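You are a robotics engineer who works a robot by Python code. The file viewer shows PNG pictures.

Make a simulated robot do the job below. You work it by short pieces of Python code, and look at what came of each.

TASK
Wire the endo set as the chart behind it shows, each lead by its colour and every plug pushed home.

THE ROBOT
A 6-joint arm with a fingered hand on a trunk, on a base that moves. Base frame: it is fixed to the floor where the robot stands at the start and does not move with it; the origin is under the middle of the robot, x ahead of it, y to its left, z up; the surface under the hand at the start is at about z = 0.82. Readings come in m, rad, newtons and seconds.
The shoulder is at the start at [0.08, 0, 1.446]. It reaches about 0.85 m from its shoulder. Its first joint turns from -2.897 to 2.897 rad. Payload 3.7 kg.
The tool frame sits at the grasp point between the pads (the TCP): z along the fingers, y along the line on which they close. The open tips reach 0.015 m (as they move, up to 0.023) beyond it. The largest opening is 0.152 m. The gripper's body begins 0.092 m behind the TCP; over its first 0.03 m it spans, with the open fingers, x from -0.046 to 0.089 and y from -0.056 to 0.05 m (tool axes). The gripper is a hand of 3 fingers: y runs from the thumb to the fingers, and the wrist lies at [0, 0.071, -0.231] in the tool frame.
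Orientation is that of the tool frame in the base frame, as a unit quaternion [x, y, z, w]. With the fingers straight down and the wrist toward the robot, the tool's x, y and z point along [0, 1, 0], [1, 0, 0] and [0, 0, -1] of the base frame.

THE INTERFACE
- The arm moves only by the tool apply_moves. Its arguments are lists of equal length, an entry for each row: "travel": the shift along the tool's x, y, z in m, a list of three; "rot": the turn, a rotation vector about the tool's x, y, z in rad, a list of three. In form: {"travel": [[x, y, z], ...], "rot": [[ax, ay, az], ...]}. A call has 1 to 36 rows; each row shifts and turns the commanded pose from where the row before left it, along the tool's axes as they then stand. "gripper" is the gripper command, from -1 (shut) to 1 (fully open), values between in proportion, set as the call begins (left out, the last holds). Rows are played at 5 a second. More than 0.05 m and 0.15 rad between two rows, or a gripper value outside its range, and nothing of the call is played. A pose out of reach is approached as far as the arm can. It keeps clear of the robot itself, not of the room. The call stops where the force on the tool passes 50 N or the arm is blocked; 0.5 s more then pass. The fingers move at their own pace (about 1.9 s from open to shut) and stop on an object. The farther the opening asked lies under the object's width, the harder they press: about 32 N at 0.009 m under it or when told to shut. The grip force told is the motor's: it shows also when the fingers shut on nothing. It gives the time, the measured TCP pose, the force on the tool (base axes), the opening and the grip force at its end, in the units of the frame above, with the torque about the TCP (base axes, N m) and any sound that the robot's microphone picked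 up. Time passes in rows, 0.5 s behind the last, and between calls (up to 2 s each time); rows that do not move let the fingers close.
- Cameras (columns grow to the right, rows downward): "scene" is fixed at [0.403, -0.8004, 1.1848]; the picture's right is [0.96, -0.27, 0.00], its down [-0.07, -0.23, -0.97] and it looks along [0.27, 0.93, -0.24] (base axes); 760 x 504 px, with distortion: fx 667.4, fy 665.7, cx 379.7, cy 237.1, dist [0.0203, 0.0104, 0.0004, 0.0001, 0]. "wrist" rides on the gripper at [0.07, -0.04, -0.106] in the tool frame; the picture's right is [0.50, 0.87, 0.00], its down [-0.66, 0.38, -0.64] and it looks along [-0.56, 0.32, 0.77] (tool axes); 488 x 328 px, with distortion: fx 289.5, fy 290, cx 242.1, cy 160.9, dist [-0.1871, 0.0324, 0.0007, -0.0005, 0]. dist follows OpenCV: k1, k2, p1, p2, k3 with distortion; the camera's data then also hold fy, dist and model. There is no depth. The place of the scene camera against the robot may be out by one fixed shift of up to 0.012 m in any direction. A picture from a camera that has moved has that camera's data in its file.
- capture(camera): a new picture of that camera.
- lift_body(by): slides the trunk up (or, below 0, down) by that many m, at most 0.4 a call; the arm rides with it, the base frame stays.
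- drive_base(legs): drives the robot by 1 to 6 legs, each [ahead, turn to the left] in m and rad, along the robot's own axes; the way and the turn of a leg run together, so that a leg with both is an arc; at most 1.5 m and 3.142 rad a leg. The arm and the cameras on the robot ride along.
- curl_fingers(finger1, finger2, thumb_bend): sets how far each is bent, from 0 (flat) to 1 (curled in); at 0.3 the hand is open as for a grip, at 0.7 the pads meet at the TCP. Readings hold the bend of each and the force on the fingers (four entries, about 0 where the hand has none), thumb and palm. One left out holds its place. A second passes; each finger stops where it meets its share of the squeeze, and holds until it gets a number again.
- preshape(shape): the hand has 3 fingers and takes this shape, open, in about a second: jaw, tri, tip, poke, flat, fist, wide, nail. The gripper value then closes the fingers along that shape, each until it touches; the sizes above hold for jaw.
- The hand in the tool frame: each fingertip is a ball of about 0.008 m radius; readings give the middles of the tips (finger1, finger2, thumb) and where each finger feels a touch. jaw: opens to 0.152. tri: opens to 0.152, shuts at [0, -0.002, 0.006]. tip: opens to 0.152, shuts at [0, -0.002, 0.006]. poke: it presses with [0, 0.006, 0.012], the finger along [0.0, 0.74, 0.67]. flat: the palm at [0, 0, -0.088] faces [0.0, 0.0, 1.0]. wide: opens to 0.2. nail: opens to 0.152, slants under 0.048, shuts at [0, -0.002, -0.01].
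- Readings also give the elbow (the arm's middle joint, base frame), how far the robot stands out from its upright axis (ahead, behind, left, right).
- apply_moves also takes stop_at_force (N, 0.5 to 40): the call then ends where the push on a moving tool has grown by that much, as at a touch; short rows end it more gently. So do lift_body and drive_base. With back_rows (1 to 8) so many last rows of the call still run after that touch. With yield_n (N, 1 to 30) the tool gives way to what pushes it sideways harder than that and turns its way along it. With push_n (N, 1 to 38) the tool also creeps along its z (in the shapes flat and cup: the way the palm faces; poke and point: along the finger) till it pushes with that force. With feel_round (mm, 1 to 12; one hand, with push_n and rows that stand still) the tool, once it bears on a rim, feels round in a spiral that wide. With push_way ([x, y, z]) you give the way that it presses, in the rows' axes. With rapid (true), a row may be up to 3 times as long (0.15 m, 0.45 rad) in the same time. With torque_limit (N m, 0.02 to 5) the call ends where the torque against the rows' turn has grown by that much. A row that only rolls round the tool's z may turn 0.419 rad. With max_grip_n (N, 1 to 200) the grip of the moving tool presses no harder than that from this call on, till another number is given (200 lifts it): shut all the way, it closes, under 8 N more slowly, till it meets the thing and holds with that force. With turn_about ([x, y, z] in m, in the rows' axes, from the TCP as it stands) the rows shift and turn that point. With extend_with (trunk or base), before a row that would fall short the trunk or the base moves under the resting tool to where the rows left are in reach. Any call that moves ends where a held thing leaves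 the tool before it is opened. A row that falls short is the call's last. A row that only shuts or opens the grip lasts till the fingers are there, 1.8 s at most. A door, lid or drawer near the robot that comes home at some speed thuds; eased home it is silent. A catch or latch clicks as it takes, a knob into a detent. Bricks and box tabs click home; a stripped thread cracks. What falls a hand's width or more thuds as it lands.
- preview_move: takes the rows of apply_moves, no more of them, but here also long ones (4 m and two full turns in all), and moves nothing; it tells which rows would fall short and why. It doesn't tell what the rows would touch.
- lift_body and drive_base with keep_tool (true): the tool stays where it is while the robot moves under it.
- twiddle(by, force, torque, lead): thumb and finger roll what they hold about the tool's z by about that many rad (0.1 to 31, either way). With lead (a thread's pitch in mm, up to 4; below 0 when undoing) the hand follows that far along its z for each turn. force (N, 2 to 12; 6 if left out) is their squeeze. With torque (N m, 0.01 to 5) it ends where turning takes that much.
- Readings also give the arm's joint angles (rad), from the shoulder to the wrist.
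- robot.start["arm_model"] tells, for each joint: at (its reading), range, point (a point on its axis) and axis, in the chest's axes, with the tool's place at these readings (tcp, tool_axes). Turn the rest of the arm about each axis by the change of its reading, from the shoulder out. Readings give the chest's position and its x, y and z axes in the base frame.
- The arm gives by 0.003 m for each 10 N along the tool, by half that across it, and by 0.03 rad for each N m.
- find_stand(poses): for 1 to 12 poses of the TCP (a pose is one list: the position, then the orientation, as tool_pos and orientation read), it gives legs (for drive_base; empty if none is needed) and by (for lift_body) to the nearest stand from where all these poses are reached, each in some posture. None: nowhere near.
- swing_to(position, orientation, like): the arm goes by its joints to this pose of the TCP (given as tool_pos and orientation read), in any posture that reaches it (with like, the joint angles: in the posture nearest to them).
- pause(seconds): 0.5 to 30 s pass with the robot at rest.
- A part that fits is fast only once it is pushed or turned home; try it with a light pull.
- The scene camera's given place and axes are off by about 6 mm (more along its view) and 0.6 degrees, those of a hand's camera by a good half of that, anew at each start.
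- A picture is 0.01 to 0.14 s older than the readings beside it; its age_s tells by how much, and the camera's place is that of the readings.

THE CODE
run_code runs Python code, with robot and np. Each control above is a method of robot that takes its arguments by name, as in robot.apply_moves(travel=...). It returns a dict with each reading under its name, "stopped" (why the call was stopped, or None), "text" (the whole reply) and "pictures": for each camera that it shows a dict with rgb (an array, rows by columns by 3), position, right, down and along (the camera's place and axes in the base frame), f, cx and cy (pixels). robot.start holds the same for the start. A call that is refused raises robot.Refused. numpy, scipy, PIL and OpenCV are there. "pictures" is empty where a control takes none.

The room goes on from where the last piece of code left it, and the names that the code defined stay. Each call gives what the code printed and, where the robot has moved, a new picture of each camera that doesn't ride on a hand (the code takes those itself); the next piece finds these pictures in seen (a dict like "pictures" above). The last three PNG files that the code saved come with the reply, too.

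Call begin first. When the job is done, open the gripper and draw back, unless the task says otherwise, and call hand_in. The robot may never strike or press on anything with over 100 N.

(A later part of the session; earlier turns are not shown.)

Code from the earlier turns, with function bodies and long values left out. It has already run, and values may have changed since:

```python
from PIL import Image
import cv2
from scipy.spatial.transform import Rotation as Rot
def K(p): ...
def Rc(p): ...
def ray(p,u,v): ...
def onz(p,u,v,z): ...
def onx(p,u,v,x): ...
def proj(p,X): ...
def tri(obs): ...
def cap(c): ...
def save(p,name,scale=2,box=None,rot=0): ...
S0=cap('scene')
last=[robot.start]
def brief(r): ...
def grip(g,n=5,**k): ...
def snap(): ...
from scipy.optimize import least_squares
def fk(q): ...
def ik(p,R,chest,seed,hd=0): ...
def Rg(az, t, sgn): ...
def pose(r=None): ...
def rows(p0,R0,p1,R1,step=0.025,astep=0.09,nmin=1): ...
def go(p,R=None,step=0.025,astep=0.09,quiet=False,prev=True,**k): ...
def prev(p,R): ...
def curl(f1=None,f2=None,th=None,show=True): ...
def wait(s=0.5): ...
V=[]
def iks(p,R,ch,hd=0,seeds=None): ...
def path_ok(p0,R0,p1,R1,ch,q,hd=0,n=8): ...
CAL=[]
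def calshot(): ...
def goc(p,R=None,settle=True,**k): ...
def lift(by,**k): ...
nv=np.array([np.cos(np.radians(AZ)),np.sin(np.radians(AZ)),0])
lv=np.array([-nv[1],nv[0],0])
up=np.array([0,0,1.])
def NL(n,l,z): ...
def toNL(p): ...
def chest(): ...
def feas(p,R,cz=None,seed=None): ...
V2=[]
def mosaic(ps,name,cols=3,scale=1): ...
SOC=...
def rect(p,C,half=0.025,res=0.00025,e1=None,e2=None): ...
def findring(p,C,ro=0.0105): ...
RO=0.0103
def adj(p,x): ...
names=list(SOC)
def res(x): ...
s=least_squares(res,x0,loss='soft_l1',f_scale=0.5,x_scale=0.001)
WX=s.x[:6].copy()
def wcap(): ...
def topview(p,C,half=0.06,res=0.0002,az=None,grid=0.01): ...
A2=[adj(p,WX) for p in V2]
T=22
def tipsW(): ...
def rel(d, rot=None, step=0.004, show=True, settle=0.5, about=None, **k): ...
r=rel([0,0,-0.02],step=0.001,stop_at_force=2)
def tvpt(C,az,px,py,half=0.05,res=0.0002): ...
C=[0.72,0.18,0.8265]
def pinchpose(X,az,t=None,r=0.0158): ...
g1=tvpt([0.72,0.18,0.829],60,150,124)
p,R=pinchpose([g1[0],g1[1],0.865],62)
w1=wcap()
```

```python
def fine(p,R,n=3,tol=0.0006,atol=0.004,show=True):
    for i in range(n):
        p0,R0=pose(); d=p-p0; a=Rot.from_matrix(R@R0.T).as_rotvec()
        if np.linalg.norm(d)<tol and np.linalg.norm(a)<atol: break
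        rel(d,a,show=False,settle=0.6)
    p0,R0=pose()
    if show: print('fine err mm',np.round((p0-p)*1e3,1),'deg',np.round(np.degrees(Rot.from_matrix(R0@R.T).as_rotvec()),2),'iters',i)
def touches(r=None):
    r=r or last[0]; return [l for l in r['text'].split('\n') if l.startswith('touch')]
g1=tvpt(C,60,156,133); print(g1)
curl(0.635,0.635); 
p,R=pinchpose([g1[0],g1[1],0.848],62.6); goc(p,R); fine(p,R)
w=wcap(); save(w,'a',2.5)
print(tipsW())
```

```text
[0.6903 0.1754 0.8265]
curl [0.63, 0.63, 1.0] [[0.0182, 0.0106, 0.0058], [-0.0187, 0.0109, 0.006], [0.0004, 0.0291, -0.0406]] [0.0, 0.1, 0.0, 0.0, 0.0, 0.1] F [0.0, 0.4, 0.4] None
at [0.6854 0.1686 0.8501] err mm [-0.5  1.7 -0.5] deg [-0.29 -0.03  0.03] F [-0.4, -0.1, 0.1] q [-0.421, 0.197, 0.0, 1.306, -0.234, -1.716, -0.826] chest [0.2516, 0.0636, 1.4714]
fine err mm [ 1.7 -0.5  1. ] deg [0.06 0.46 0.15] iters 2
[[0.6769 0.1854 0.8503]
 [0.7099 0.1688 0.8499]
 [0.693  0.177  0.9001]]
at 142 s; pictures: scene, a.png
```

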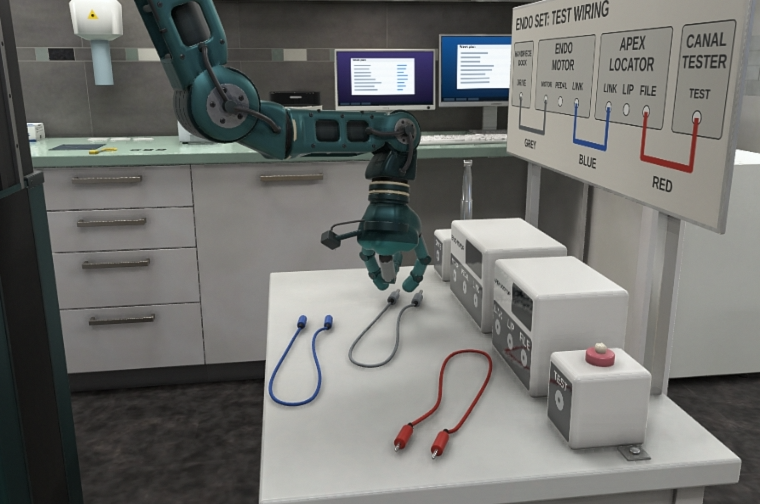

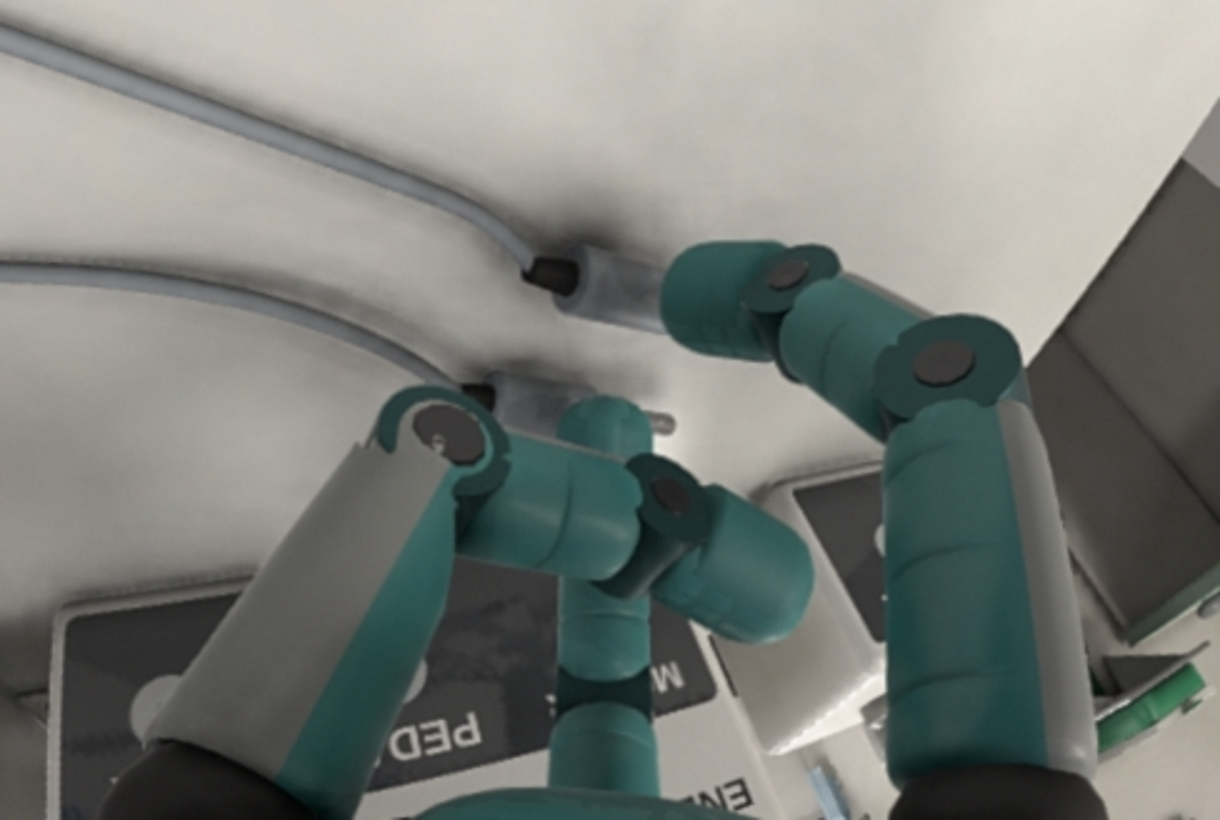

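```python
rel([0,0,0.012],step=0.004)
p00,R00=pose(); cum=np.zeros(3)
for d in [(0,0,0)]*2+[(1,0,0)]*4+[(-1,0,0)]*6+[(1,0,0)]*2+[(0,1,0)]*3+[(0,-1,0)]*3+[(0,0,1)]*3+[(0,0,-1)]*3:
    dd=NL(*d)*0.001; cum+=d
    rel(dd,show=False,settle=0.6); p,R=pose()
    print(cum,np.round(toNL(p-p00)*1e3,1),np.round(np.degrees(Rot.from_matrix(R@R00.T).as_rotvec()),2),last[0]['joint angles'],last[0]['chest position'])
```

```text
rel stop: None NL [0.6592 0.2567 0.8613] F(nl) [-0.2 -0.  -0.2] ff [0.0, 0.0] []
[0. 0. 0.] [0.  0.  0.1] [0. 0. 0.] [-0.412, 0.199, 0.0, 1.351, -0.234, -1.768, -0.848] [0.2514, 0.0634, 1.4714]
[0. 0. 0.] [0.  0.  0.1] [0. 0. 0.] [-0.412, 0.199, 0.0, 1.351, -0.234, -1.768, -0.848] [0.2514, 0.0634, 1.4714]
[1. 0. 0.] [ 0.3 -1.4  0.4] [0. 0. 0.] [-0.41, 0.201, 0.0, 1.351, -0.234, -1.77, -0.85] [0.2514, 0.0634, 1.4714]
[2. 0. 0.] [ 2.1 -0.6  2.4] [0. 0. 0.] [-0.408, 0.204, 0.0, 1.347, -0.234, -1.768, -0.852] [0.2514, 0.0634, 1.4714]
[3. 0. 0.] [ 1.8 -2.   2. ] [0. 0. 0.] [-0.405, 0.204, 0.0, 1.344, -0.236, -1.766, -0.855] [0.2514, 0.0634, 1.4714]
[4. 0. 0.] [ 4.9 -1.3  1. ] [-0.11  0.03 -0.  ] [-0.407, 0.209, 0.0, 1.339, -0.236, -1.765, -0.853] [0.2514, 0.0633, 1.4714]
[3. 0. 0.] [ 4.8 -1.3  0.9] [-0.11  0.03 -0.  ] [-0.405, 0.209, 0.0, 1.339, -0.236, -1.765, -0.853] [0.2514, 0.0634, 1.4714]
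[2. 0. 0.] [ 2.6 -1.9  1.7] [-0.11  0.03 -0.  ] [-0.405, 0.204, 0.0, 1.344, -0.236, -1.766, -0.855] [0.2514, 0.0634, 1.4714]
[1. 0. 0.] [ 2.2 -1.2  0.6] [-0.11  0.03 -0.  ] [-0.407, 0.202, 0.0, 1.347, -0.236, -1.766, -0.853] [0.2514, 0.0634, 1.4714]
[0. 0. 0.] [ 2.  -1.4  1.1] [-0.11  0.03 -0.  ] [-0.408, 0.199, 0.0, 1.351, -0.234, -1.768, -0.852] [0.2514, 0.0634, 1.4714]
[-1.  0.  0.] [-1.2 -0.7  1.4] [-0.27 -0.07  0.11] [-0.414, 0.195, 0.0, 1.356, -0.234, -1.77, -0.848] [0.2514, 0.0634, 1.4714]
[-2.  0.  0.] [-2.2  0.2  1.7] [-0.22  0.05 -0.01] [-0.415, 0.192, 0.0, 1.36, -0.234, -1.772, -0.846] [0.2514, 0.0634, 1.4714]
[-1.  0.  0.] [-1.   1.3  2.7] [-0.22  0.05 -0.01] [-0.414, 0.195, 0.0, 1.36, -0.234, -1.773, -0.848] [0.2514, 0.0634, 1.4714]
[0. 0. 0.] [-0.6  0.1  1.8] [-0.22  0.05 -0.01] [-0.412, 0.199, 0.0, 1.356, -0.234, -1.772, -0.85] [0.2514, 0.0634, 1.4714]
[0. 1. 0.] [-0.6  0.1  1.7] [-0.22  0.05 -0.01] [-0.412, 0.197, 0.0, 1.356, -0.234, -1.772, -0.85] [0.2514, 0.0634, 1.4714]
[0. 2. 0.] [-0.2  1.1  1.9] [-0.22  0.05 -0.01] [-0.414, 0.201, 0.0, 1.353, -0.234, -1.772, -0.846] [0.2514, 0.0634, 1.4714]
[0. 3. 0.] [0.4 1.1 0.1] [-0.22  0.05 -0.01] [-0.417, 0.202, 0.0, 1.346, -0.232, -1.768, -0.843] [0.2514, 0.0634, 1.4714]
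[0. 2. 0.] [0.8 0.8 1.6] [-0.22  0.05 -0.01] [-0.414, 0.202, 0.0, 1.347, -0.234, -1.77, -0.846] [0.2514, 0.0634, 1.4714]
[0. 1. 0.] [-0.7  0.6  1.8] [-0.22  0.05 -0.01] [-0.412, 0.199, 0.0, 1.353, -0.234, -1.772, -0.848] [0.2514, 0.0634, 1.4714]
[0. 0. 0.] [-0.2 -0.2  1.5] [-0.22  0.05 -0.01] [-0.41, 0.197, 0.0, 1.356, -0.234, -1.772, -0.852] [0.2514, 0.0634, 1.4714]
[0. 0. 1.] [ 0.1 -1.6  2.2] [-0.14 -0.08 -0.03] [-0.41, 0.197, 0.0, 1.36, -0.234, -1.775, -0.852] [0.2514, 0.0634, 1.4714]
[0. 0. 2.] [-0.7 -2.   3.8] [-0.14 -0.08 -0.03] [-0.408, 0.195, 0.0, 1.368, -0.236, -1.78, -0.855] [0.2514, 0.0634, 1.4714]
[0. 0. 3.] [-0.2 -1.3  5.3] [-0.14 -0.08 -0.03] [-0.41, 0.195, 0.0, 1.37, -0.234, -1.784, -0.853] [0.2514, 0.0633, 1.4714]
[0. 0. 2.] [-0.2 -1.4  5.3] [-0.14 -0.08 -0.03] [-0.41, 0.195, 0.0, 1.37, -0.234, -1.784, -0.853] [0.2514, 0.0634, 1.4714]
[0. 0. 1.] [ 1.6 -0.7  3.3] [-0.14 -0.08 -0.03] [-0.408, 0.199, 0.0, 1.356, -0.234, -1.773, -0.853] [0.2514, 0.0634, 1.4714]
[0. 0. 0.] [ 1.2 -1.2  0.9] [-0.14 -0.08 -0.03] [-0.408, 0.201, 0.0, 1.351, -0.234, -1.77, -0.852] [0.2514, 0.0634, 1.4714]
at 171 s; pictures: scene
```

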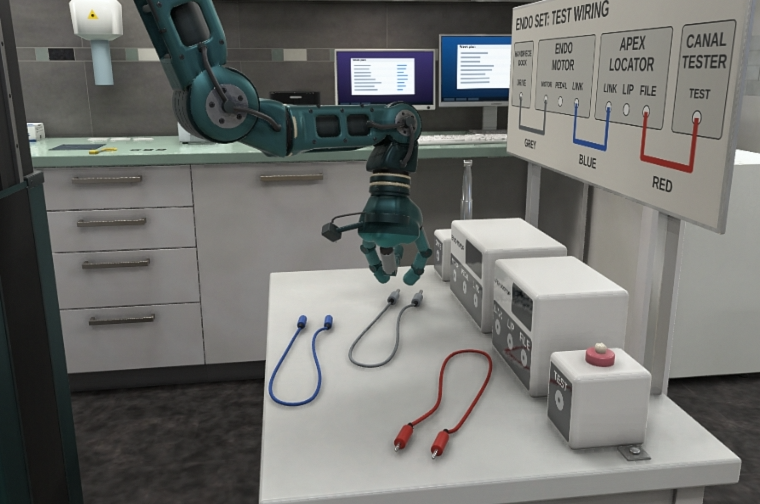

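```python
CMD=[p00+NL(0.0004,-0.0011,0.0013),Rot.from_rotvec(np.radians([-0.14,0,0])).as_matrix()@R00]
def filt(g=0.3):
    p,R=pose(); CMD[0]=CMD[0]+g*(p-CMD[0]); CMD[1]=Rot.from_rotvec(g*Rot.from_matrix(R@CMD[1].T).as_rotvec()).as_matrix()@CMD[1]
STD=('time_s','tool_pos','orientation','force','mean force','wrist_torque','grip_width','grasp_force','shape','bend','finger forces','fingertips','joint angles','elbow','trunk travel','robot x','stands out','chest','joints allow')
def extra(r): return [l for l in r['text'].split('\n') if not l.startswith(STD)]
def mv(p,R=None,step=0.02,astep=0.08,g=0.25,check=True,settle=0.5,show=True,**k):
    p=np.array(p,float); p0,R0=CMD; R=R0 if R is None else R
    if check and (np.linalg.norm(p-p0)>0.012 or np.linalg.norm(Rot.from_matrix(R@R0.T).as_rotvec())>0.05):
        tr,ro=rows(p0,R0,p,R,0.04,0.12); r=robot.preview_move(travel=tr,rot=ro)
        if not r['text'].startswith('every row'):
            print(r['text']); raise RuntimeError('not in reach')
    tr,ro=rows(p0,R0,p,R,step,astep); ex=[]
    for i in range(0,len(tr),36):
        r=robot.apply_moves(travel=tr[i:i+36],rot=ro[i:i+36],**k); last[0]=r; ex+=extra(r)
        if r['stopped'] or any('short' in l for l in extra(r)): break
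    if r['stopped'] or any('short' in l for l in ex):
        d=p-p0; s_=np.clip((pose()[0]-p0)@d/max(d@d,1e-12),0,1)
        CMD[0]=p0+s_*d; CMD[1]=R0@Rot.from_rotvec(s_*Rot.from_matrix(R0.T@R).as_rotvec()).as_matrix()
        if settle: wait(settle)
    else:
        CMD[0]=p;CMD[1]=R
        if settle: wait(settle)
        if g: filt(g)
    if show or r['stopped']:
        l=last[0]; pm,Rm=pose()
        print('NL',toNL(pm),'err',np.round(toNL(pm-p)*1e3,1),np.round(np.degrees(Rot.from_matrix(Rm@R.T).as_rotvec()),1),'F',toNL(l.get('mean force',l['force'])).round(1),'ff',l['finger forces'][:2],'q5',l['joint angles'][5],ex)
    return r
def dmv(dn=0,dl=0,dz=0,**k): return mv(CMD[0]+NL(dn,dl,dz),**k)
p,R=pinchpose([g1[0],g1[1],0.846],62.6); mv(p,R); mv(p+[0,0,-0.004],R)
r=mv(p+[0,0,-0.02],R,step=0.001,stop_at_force=2)
print(tipsW(),touches())
w=wcap(); save(w,'a',2.5)
```

```text
NL [0.6567 0.2567 0.8494] err [-1.1  0.5  0.8] [-0.3 -0.   0.2] F [-0.1  0.1  0. ] ff [0.0, 0.1] q5 -1.714 []
NL [0.6573 0.2558 0.8456] err [-0.5 -0.4  1. ] [-0.3 -0.   0.2] F [0.5 0.1 0.2] ff [0.1, 0.0] q5 -1.698 []
NL [0.6584 0.2546 0.8327] err [ 0.6 -1.6  4.1] [-0.3  0.1  0.2] F [-0.1 -0.2  1.2] ff [1.1, 0.0] q5 -1.644 ["stopped in row 15: the force on the tool changed by as much as was asked; the commanded pose now lies on the row's line, as far along as the tool got"]
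[[0.6743 0.1852 0.8311]
 [0.7086 0.1677 0.8312]
 [0.6914 0.1762 0.8812]] ['touch: [[0.0199, 0.0064, 0.016], -, -]']
at 177 s; pictures: scene, a.png
```

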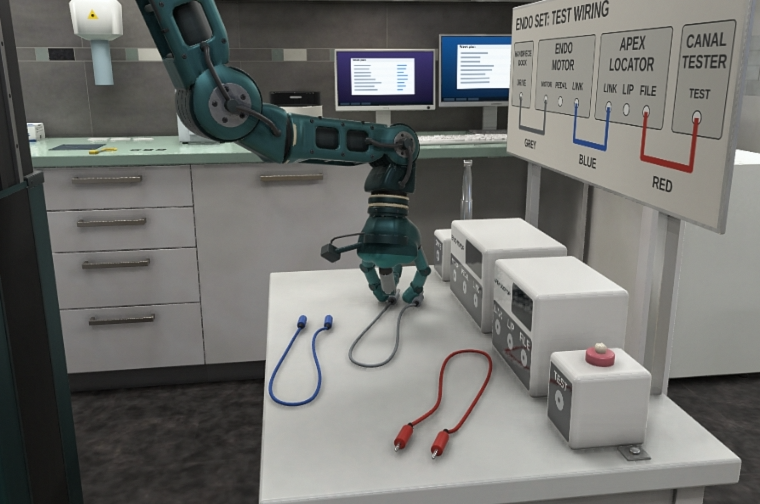

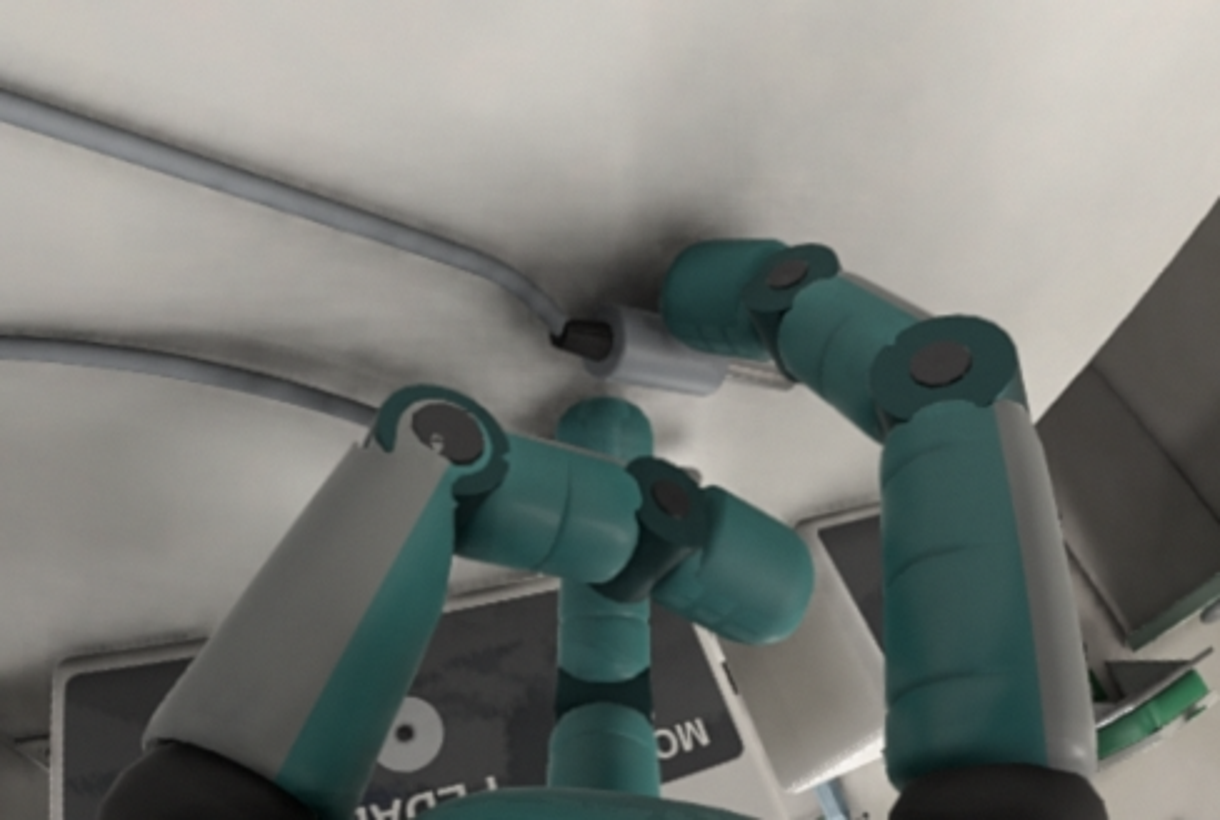

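```python
dmv(dz=0.0004,g=0)
r=curl(0.70,0.70); r=wait(0.8); print(r['text'])
wA=wcap(); save(wA,'a',6,(190,90,360,200))
```

```text
NL [0.6583 0.2549 0.8325] err [ 0.5 -1.3 -0.2] [-0.3  0.1  0.2] F [-0.3 -0.2  0.6] ff [0.0, 0.1] q5 -1.644 []
curl [0.64, 0.65, 1.0] [[0.0128, 0.008, 0.0103], [-0.0124, 0.0066, 0.0107], [0.0004, 0.0291, -0.0406]] [15.3, 9.9, 0.0, 0.0, 0.0, 0.0] F [-3.1, -0.1, 15.0] None
time_s: 180.5
tool_pos: [0.6883, 0.1663, 0.8374]
orientation: [0.234, 0.952, 0.19, 0.049]
force: [-3.3, 0.1, 13.7]
mean force: [-2.15, -0.07, 13.36]
wrist_torque: [0.18, 0.01, 0.06]
grip_width: 0.0416
grasp_force: 12.9
shape: fingers
bend: [0.65, 0.65, 1.0]
finger forces: [15.5, 9.8, 0.0, 0.0, 0.1, 0.0]
fingertips: [[0.0128, 0.008, 0.0103], [-0.0122, 0.0075, 0.01], [0.0004, 0.0291, -0.0406]]
touch: [[0.0094, 0.0059, 0.0149], [-0.0079, 0.0065, 0.0124], -]
joint angles: [-0.405, 0.206, 0.0, 1.241, -0.225, -1.651, -0.824]
elbow: [0.4325, 0.083, 1.1421]
trunk travel left (down, up): [-0.831, 0.009]
robot x, y, heading: [0.2546, 0.0642, -0.143]
stands out: [0.466, 0.268, 0.304, 0.304]
chest position: [0.2491, 0.0645, 1.4715]
chest axes: [[0.9897, -0.1433, 0.0016], [0.1433, 0.9897, 0.0006], [-0.0017, -0.0004, 1.0]]
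at 181 s; pictures: scene, a.png
```

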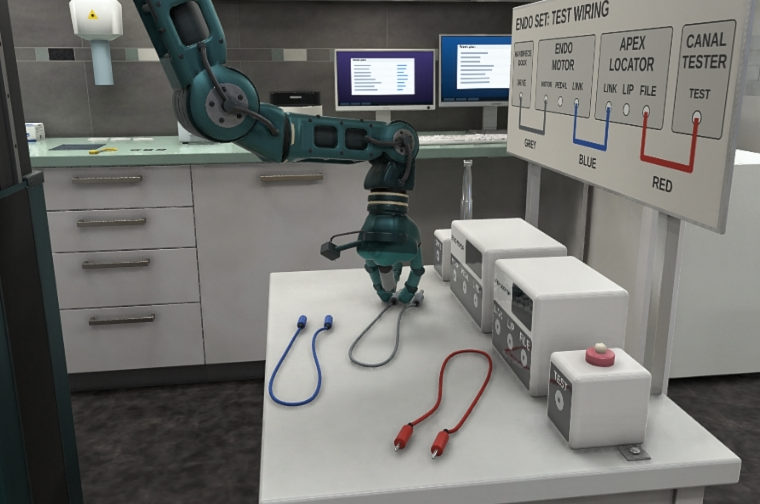

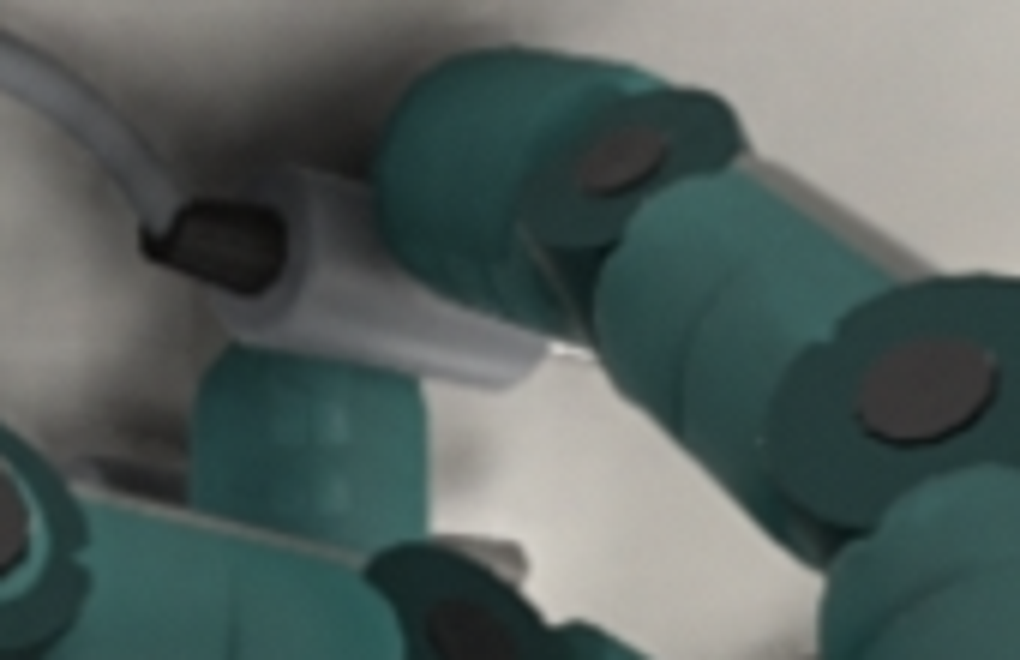

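```python
def fing():
    l=last[0]; print('tips',l['fingertips'][:2],touches(),'ff',l['finger forces'][:3],'bend',l['bend'])
dmv(dz=0.006,step=0.001,g=0); fing()
wB=wcap()
dmv(dz=0.02,step=0.003); fing()
wC=wcap(); sC=cap('scene')
def crop(p,box,s): return cv2.resize(p['rgb'][box[1]:box[3],box[0]:box[2]],None,fx=s,fy=s,interpolation=cv2.INTER_CUBIC)
BX=(190,90,360,200)
mosaic([crop(wB,BX,4),crop(wC,BX,4)],'a',cols=2)
save(sC,'b',8,(350,240,450,320))
```

```text
NL [0.6578 0.254  0.8394] err [-0.  -2.1  0.7] [ 0.1 -0.3 -0.2] F [-0.   0.4 -0.2] ff [6.9, 6.6] q5 -1.67 ['touch: [[0.0074, 0.0074, 0.0122], [-0.0072, 0.0067, 0.0138], -]']
tips [[0.0128, 0.008, 0.0103], [-0.0122, 0.0075, 0.01]] ['touch: [[0.0069, 0.0068, 0.0124], [-0.007, 0.0066, 0.0128], -]'] ff [6.9, 6.6, 0.0] bend [0.64, 0.65, 0.99]
NL [0.6581 0.2569 0.8568] err [ 0.3  0.7 -1.9] [ 0.1 -0.3 -0.2] F [-0.1 -0.2 -0.3] ff [7.0, 6.5] q5 -1.747 ['touch: [[0.0074, 0.0065, 0.0133], [-0.0077, 0.0062, 0.0129], -]']
tips [[0.0128, 0.008, 0.0103], [-0.0122, 0.0075, 0.01]] ['touch: [[0.0069, 0.0077, 0.0132], [-0.0071, 0.007, 0.0135], -]'] ff [7.0, 6.5, 0.0] bend [0.64, 0.65, 1.0]
at 185 s; pictures: scene, a.png, b.png
```

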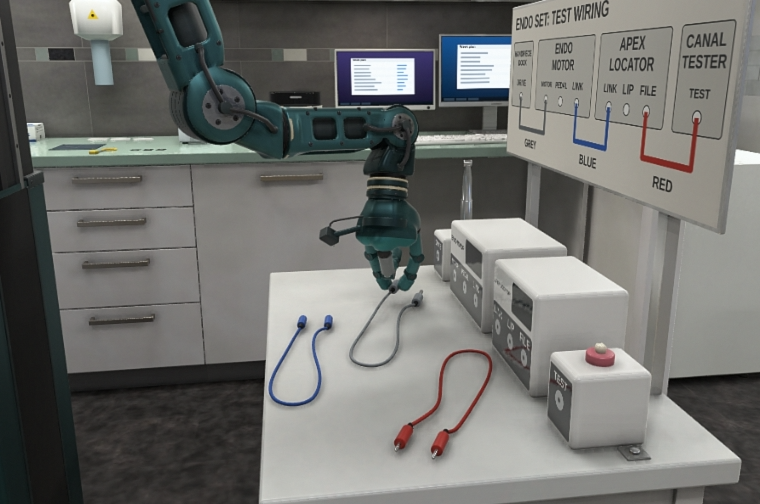

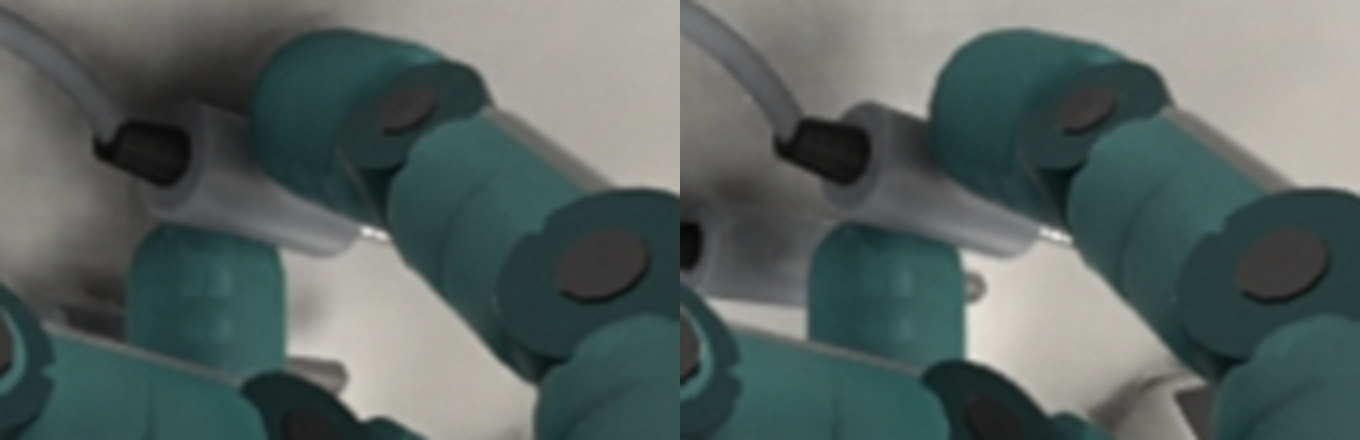

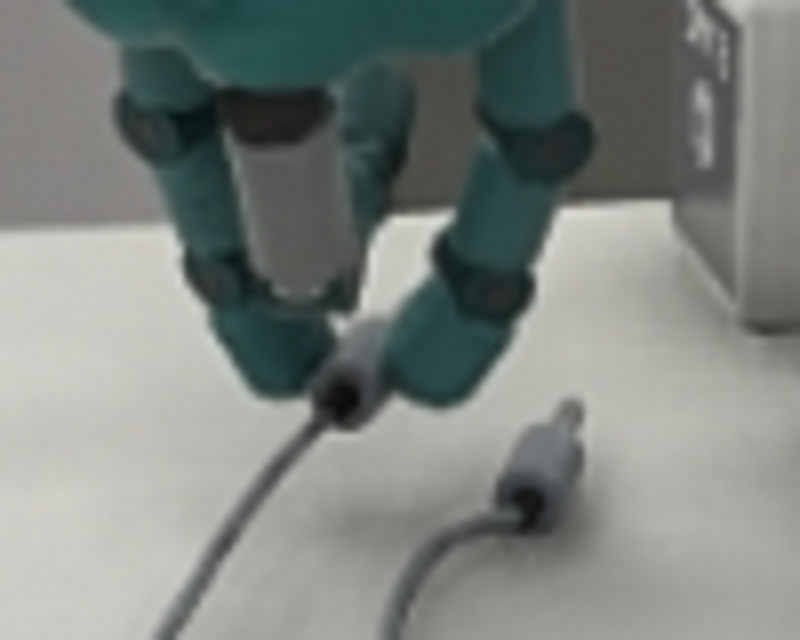

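```python
AZS=-7.25
PP=np.array([0,0.007,0.013])
def ppose(X,az,t=None):
    R=Rg(az,T if t is None else t,1); return np.array(X)-R@PP,R
mv(*ppose(NL(0.66,0.31,0.86),35),step=0.01,astep=0.06); fing()
mv(*ppose(NL(0.675,0.37,0.86),AZS),step=0.01,astep=0.06); fing()
mv(*ppose(SOC['drive']-nv*0.065,AZS),step=0.006); fing()
wD=wcap(); sD=cap('scene')
save(wD,'a',2.5); save(sD,'b',10,(370,215,470,305))
```

```text
NL [0.6518 0.3008 0.8706] err [ 0.2 -1.6  1.2] [0.  0.2 0.3] F [ 0.  0. -0.] ff [6.9, 6.5] q5 -1.885 ['touch: [[0.0074, 0.0069, 0.0129], [-0.0069, 0.0064, 0.013], -]']
tips [[0.0128, 0.008, 0.0103], [-0.0122, 0.0075, 0.01]] ['touch: [[0.0074, 0.0069, 0.0137], [-0.0069, 0.0072, 0.0124], -]'] ff [6.9, 6.5, 0.0] bend [0.64, 0.65, 0.99]
NL [0.6633 0.3703 0.869 ] err [-0.4  0.3 -0.4] [-0.1 -0.1 -0.3] F [ 0.1 -0.2  0.3] ff [6.6, 6.6] q5 -1.709 ['touch: [[0.0067, 0.0074, 0.0123], [-0.0063, 0.0064, 0.0125], -]']
tips [[0.0127, 0.0071, 0.0113], [-0.0122, 0.0075, 0.01]] ['touch: [[0.0063, 0.0069, 0.0133], [-0.0067, 0.006, 0.013], -]'] ff [6.6, 6.6, 0.0] bend [0.64, 0.65, 1.0]
NL [0.6838 0.3919 0.8701] err [-0.2  2.4  1.4] [-0.1 -0.1 -0.3] F [ 0.  -0.2 -0.6] ff [6.8, 6.4] q5 -1.618 ['touch: [[0.0071, 0.007, 0.0136], [-0.0066, 0.0068, 0.0131], -]']
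tips [[0.0127, 0.0071, 0.0113], [-0.0122, 0.0075, 0.01]] ['touch: [[0.0071, 0.0067, 0.0125], [-0.0069, 0.0071, 0.0135], -]'] ff [6.8, 6.4, 0.0] bend [0.64, 0.65, 0.99]
at 193 s; pictures: scene, a.png, b.png
```

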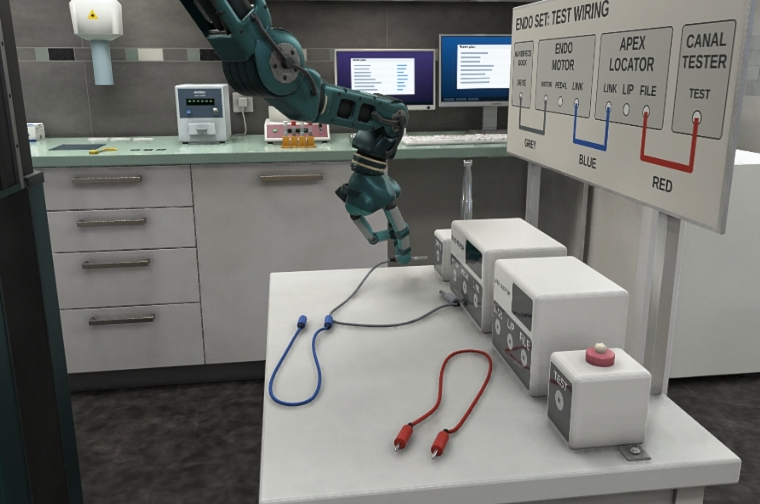

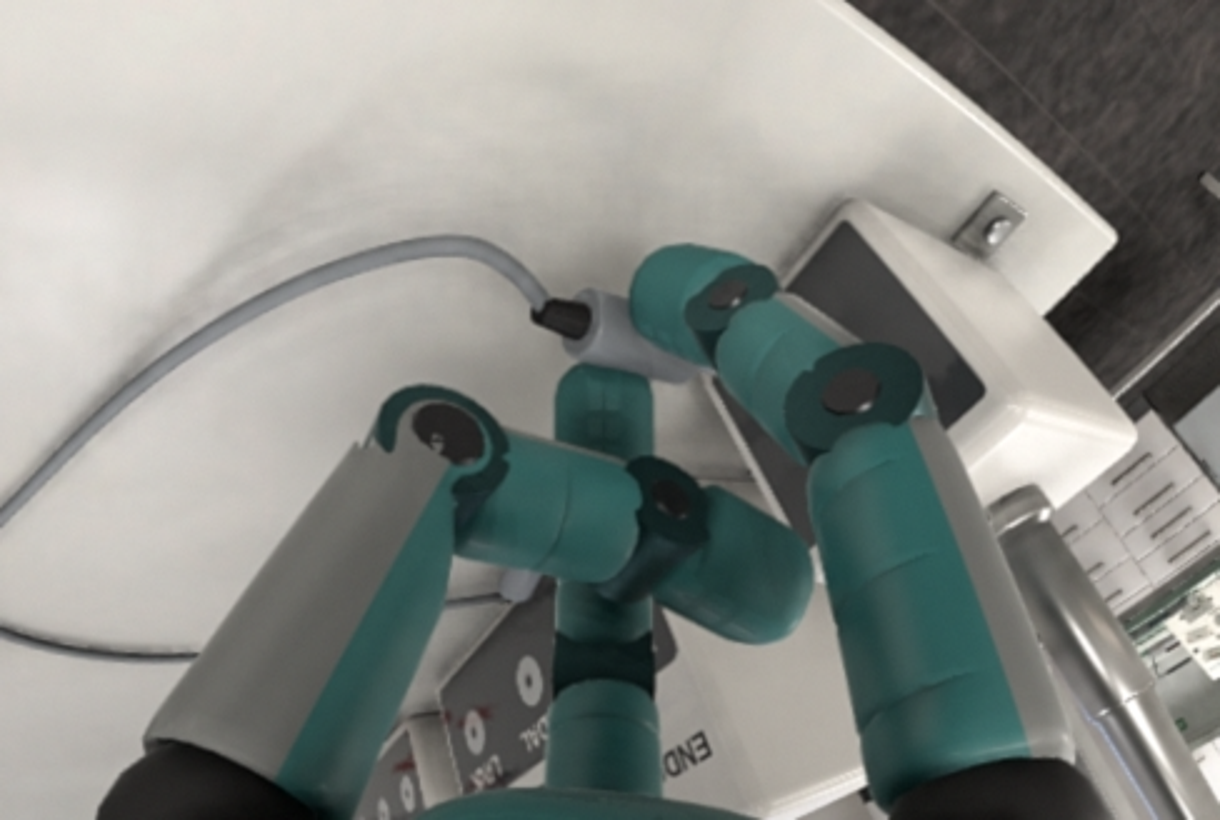

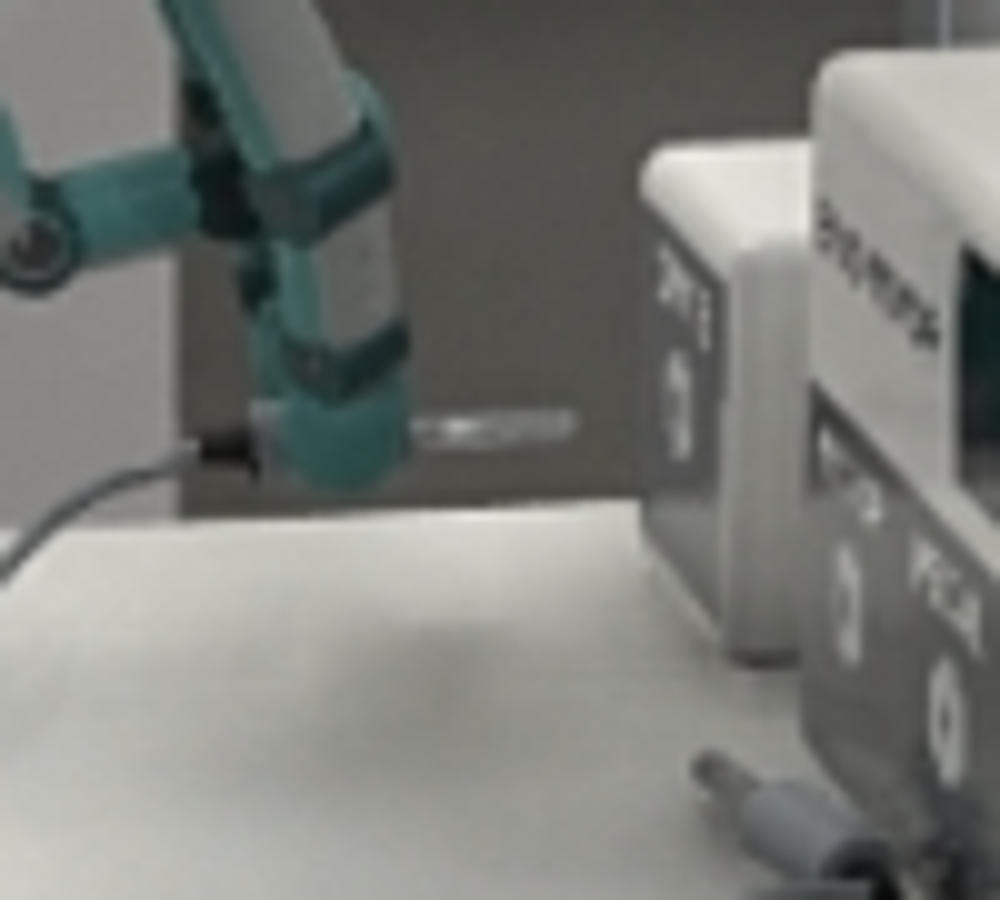

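```python
# mean of several scene frames without the hand near the sockets
Sm=dict(S0); Sm['rgb']=np.mean([c[1]['rgb'].astype(float) for c in CAL[:6]]+[S0['rgb'].astype(float)],0).round().astype(np.uint8)
man=dict(drive=(420+89/5,150+527/5),motor=(420+175/5,150+627/5),pedal=(420+222/5,150+686/5),mlink=(420+278/5,150+753/5),alink=(420+388/5,150+883/5),lip=(420+450/5,150+957/5),file=(420+519/5,150+1039/5),test=(420+695/5,150+1251/5))
man={k:np.array(v)-0.4 for k,v in man.items()}
# plug points measured with the wrist camera (pin tips / body centres)
extraP=[(tvpt(C,60,(152+375)/2/1.5,195/1.5),(260+800/6-.4,270+167/6-.4)),(tvpt(C,60,(160+385)/2/1.5,483/1.5),(260+943/6-.4,270+173/6-.4))]
def fitS(man):
    def f(x):
        P=adj(S0,x)
        return np.r_[np.concatenate([proj(P,SOC[n])[0]-man[n] for n in man]),0.5*np.concatenate([proj(P,X)[0]-uv for X,uv in extraP]),x[:3]/0.012*0.4,x[3:]/0.012*0.4]
    s=least_squares(f,np.zeros(6),x_scale=0.01); print(s.x,s.fun.round(2)); return s.x
SX=fitS(man)
for n in man:
    f=findring(adj(Sm,SX),SOC[n],RO); print(n,man[n],f[0],f[1])
    if f[1]>0.6: man[n]=f[0]
SX=fitS(man)
def scap(): return adj(cap('scene'),SX)
PLUG=dict(grey=dict(R=0.0065,L=0.030,r=0.003,l=0.026,rel=0.010),red=dict(R=0.006,L=0.028,r=0.0017,l=0.013,rel=0.009),blue=dict(R=0.006,L=0.028,r=0.0017,l=0.013,rel=0.009))
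def cyl_lines(cam,A,B,r):
    d=(B-A)/np.linalg.norm(B-A); v=np.cross(d,A-cam['position']); v/=np.linalg.norm(v); w=np.cross(d,v)
    th=np.linspace(0,2*np.pi,40)[:,None]
    return [np.linspace(A+s*r*v,B+s*r*v,8) for s in(1,-1)]+[E+r*(np.cos(th)*v+np.sin(th)*w) for E in(A,B)]
def overlay(cam,box,s,F=None,d=None,kind='grey',socks=(),pts=()):
    im=crop(cam,box,s).copy(); ov=im.copy()
    def dr(X,c):
        uv=(proj(cam,X)-box[:2]+0.5)*s-0.5
        cv2.polylines(ov,[np.round(uv*8).astype(np.int32)],False,c,1,cv2.LINE_AA,3)
    if F is not None:
        g=PLUG[kind]
        for X in cyl_lines(cam,F-d*g['L'],F,g['R'])+cyl_lines(cam,F,F+d*g['l'],g['r'])+cyl_lines(cam,F-d*(g['L']+g['rel']),F-d*g['L'],0.0025)[2:3]: dr(X,(255,255,0))
    th=np.linspace(0,2*np.pi,40)[:,None]
    for Cc in socks:
        dr(Cc+RO*(np.cos(th)*lv+np.sin(th)*up),(255,0,255)); dr(Cc+0.001*(np.cos(th)*lv+np.sin(th)*up),(255,0,255))
    for X in pts:
        uv=(proj(cam,X)[0]-box[:2]+0.5)*s-0.5; cv2.circle(ov,tuple(np.round(uv).astype(int)),3,(0,255,255),-1)
    return cv2.addWeighted(im,0.3,ov,0.7,0)
def toolplug(ahead=0.019,dx=0,dz=0,yaw=0,pitch=0,ps=None):
    p,R=ps or pose(); t=np.radians(T+pitch*-1); y=np.radians(yaw)
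    d=np.array([np.sin(y),np.cos(y)*np.cos(t),np.cos(y)*np.sin(t)])
    Pp=PP+np.array([dx,0,0])+dz*np.array([0,np.sin(t),-np.cos(t)])
    return p+R@(Pp+d*ahead),R@d
F,d=toolplug(); sD=adj(sD,SX)
Image.fromarray(overlay(wD,(190,90,360,200),8,F,d,socks=[SOC['drive']])).save('a.png')
Image.fromarray(overlay(sD,(380,235,460,280),16,F,d,socks=[SOC['drive'],SOC['motor']])).save('b.png')
```

```text
[-0.0044  0.0031  0.0062 -0.0012 -0.0092 -0.0035] [ 0.37  0.16 -0.43  0.12 -0.03 -0.17 -0.35 -0.48 -0.39  0.1   0.21  0.22  0.13  0.26  0.1  -0.18  0.42 -0.23  0.32  0.17 -0.15  0.1   0.21 -0.04
 -0.31 -0.12]
drive [437.4 255. ] [437.4212 254.9938] 0.75562453
motor [454.6 275. ] [454.2609 274.9401] 0.76799816
pedal [464.  286.8] [464.1199 286.7621] 0.90479076
mlink [475.2 300.2] [475.1365 299.9323] 0.9234021
alink [497.2 326.2] [497.2107 326.2941] 0.94615585
lip [509.6 341. ] [509.4457 340.7063] 0.91684705
file [523.4 357.4] [523.3146 357.2445] 0.9195918
test [558.6 399.8] [558.6907 399.6397] 0.96649057
[-0.0039  0.0035  0.0068 -0.0009 -0.0094 -0.0026] [ 0.27  0.13 -0.16  0.11 -0.21 -0.21 -0.35 -0.31 -0.44 -0.12  0.33  0.37  0.2   0.26  0.02 -0.21  0.38 -0.23  0.28  0.16 -0.13  0.12  0.23 -0.03
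 -0.31 -0.09]
at 193 s; pictures: a.png, b.png
```

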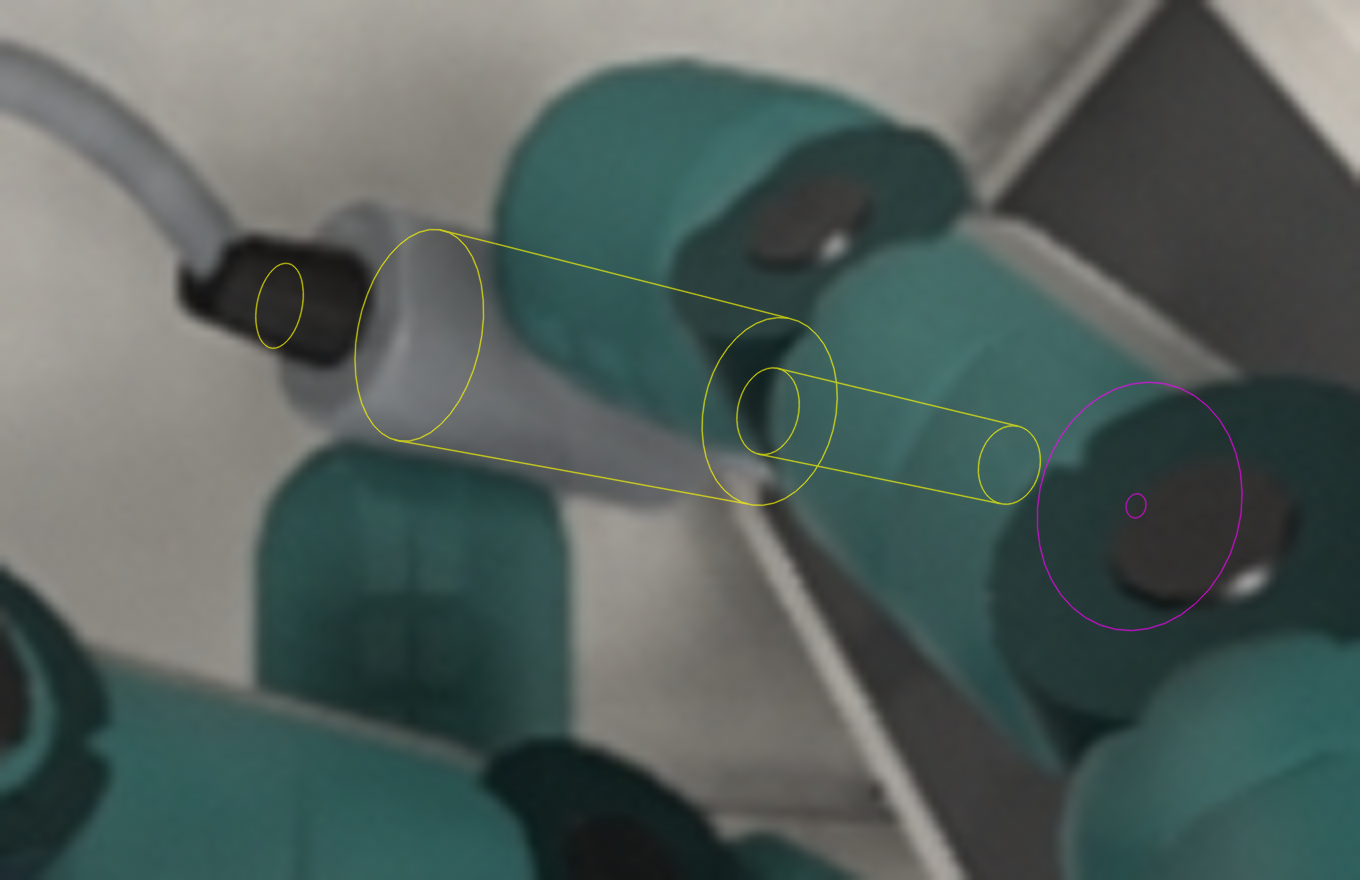

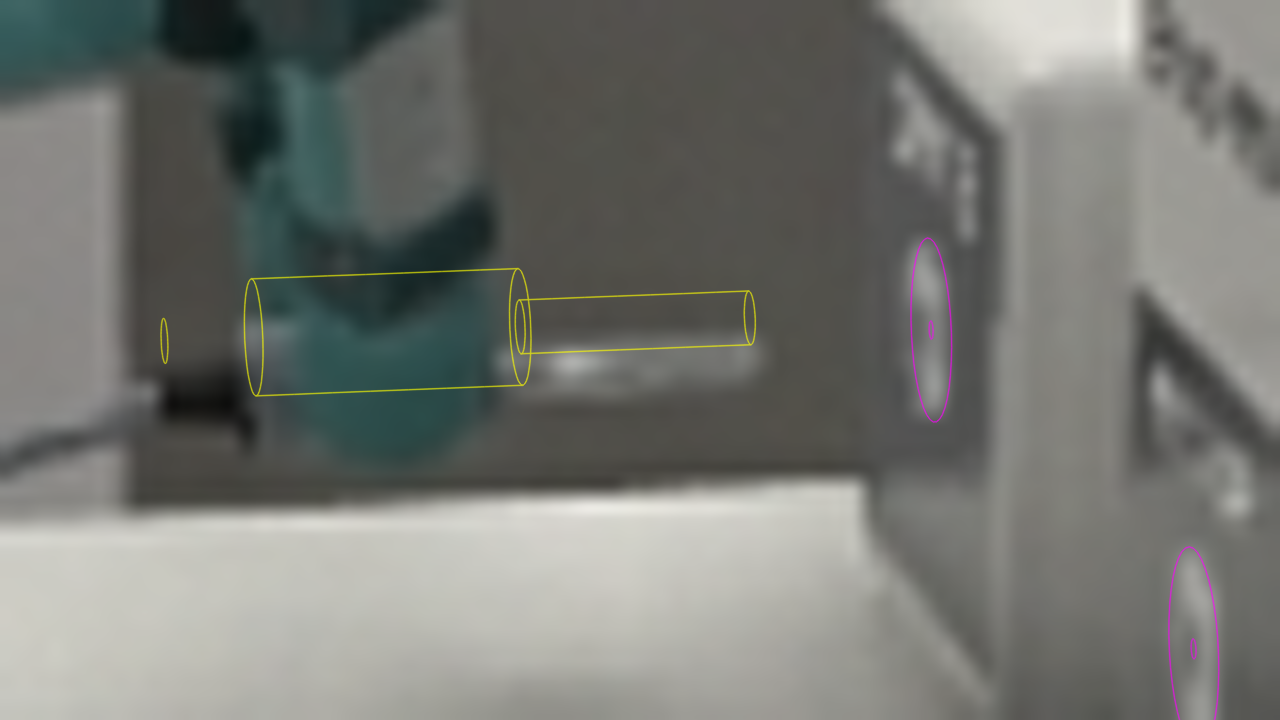

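```python
r=robot.capture(camera='wrist'); print(r.keys()); print(r['text'])
p,R=pose(); w=r['pictures']['wrist']; print(R.T@(w['position']-p))
pairs=[(robot.start,robot.start['pictures']['wrist'])]+[(CAL[i][0],V[j]) for i,j in zip(range(1,7),range(1,7))]+[(CAL[7+i][0],V2[1+i]) for i in range(10)]
cp=[];cr=[]
for rr,w in pairs:
    p,R=pose(rr); cp.append(R.T@(w['position']-p)); cr.append(Rot.from_matrix(R.T@Rc(w))); print(cp[-1],np.degrees((cr[-1]*cr[0].inv()).as_rotvec()).round(2))
print(np.mean(cp,0),np.std(cp,0))
```

```text
dict_keys(['stopped', 'text', 'taken', 'pictures'])
taken
[ 0.0675 -0.0411 -0.1041]
[ 0.0697 -0.0425 -0.1037] [0. 0. 0.]
[ 0.0709 -0.0408 -0.1055] [-0.02  0.03  0.04]
[ 0.0709 -0.0403 -0.1055] [-0.04 -0.04 -0.18]
[ 0.0697 -0.0413 -0.1048] [-0.08 -0.01 -0.24]
[ 0.0692 -0.0417 -0.1077] [-0.05 -0.02 -0.07]
[ 0.0693 -0.0437 -0.1058] [-0.06 -0.07 -0.04]
[ 0.0716 -0.0413 -0.105 ] [ 0.02 -0.13 -0.02]
[ 0.0688 -0.0415 -0.1061] [-0.08 -0.11 -0.08]
[ 0.0707 -0.0401 -0.1057] [-0.03 -0.02 -0.05]
[ 0.0698 -0.0414 -0.1049] [ 0.11 -0.07 -0.01]
[ 0.0697 -0.0437 -0.1062] [-0.06 -0.13 -0.1 ]
[ 0.071  -0.0431 -0.1042] [-0.08 -0.11 -0.03]
[ 0.0704 -0.0423 -0.1042] [ 0.09 -0.14 -0.14]
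[ 0.0715 -0.0422 -0.105 ] [ 0.16 -0.16 -0.03]
[ 0.0672 -0.0422 -0.1033] [-0.09  0.07 -0.07]
[ 0.0685 -0.0436 -0.1055] [-0.02  0.   -0.21]
[ 0.0686 -0.0419 -0.1049] [-0.04 -0.04 -0.07]
[ 0.0698 -0.042  -0.1052] [0.0011 0.0011 0.001 ]
at 193 s; pictures: none, as the robot has not moved
```

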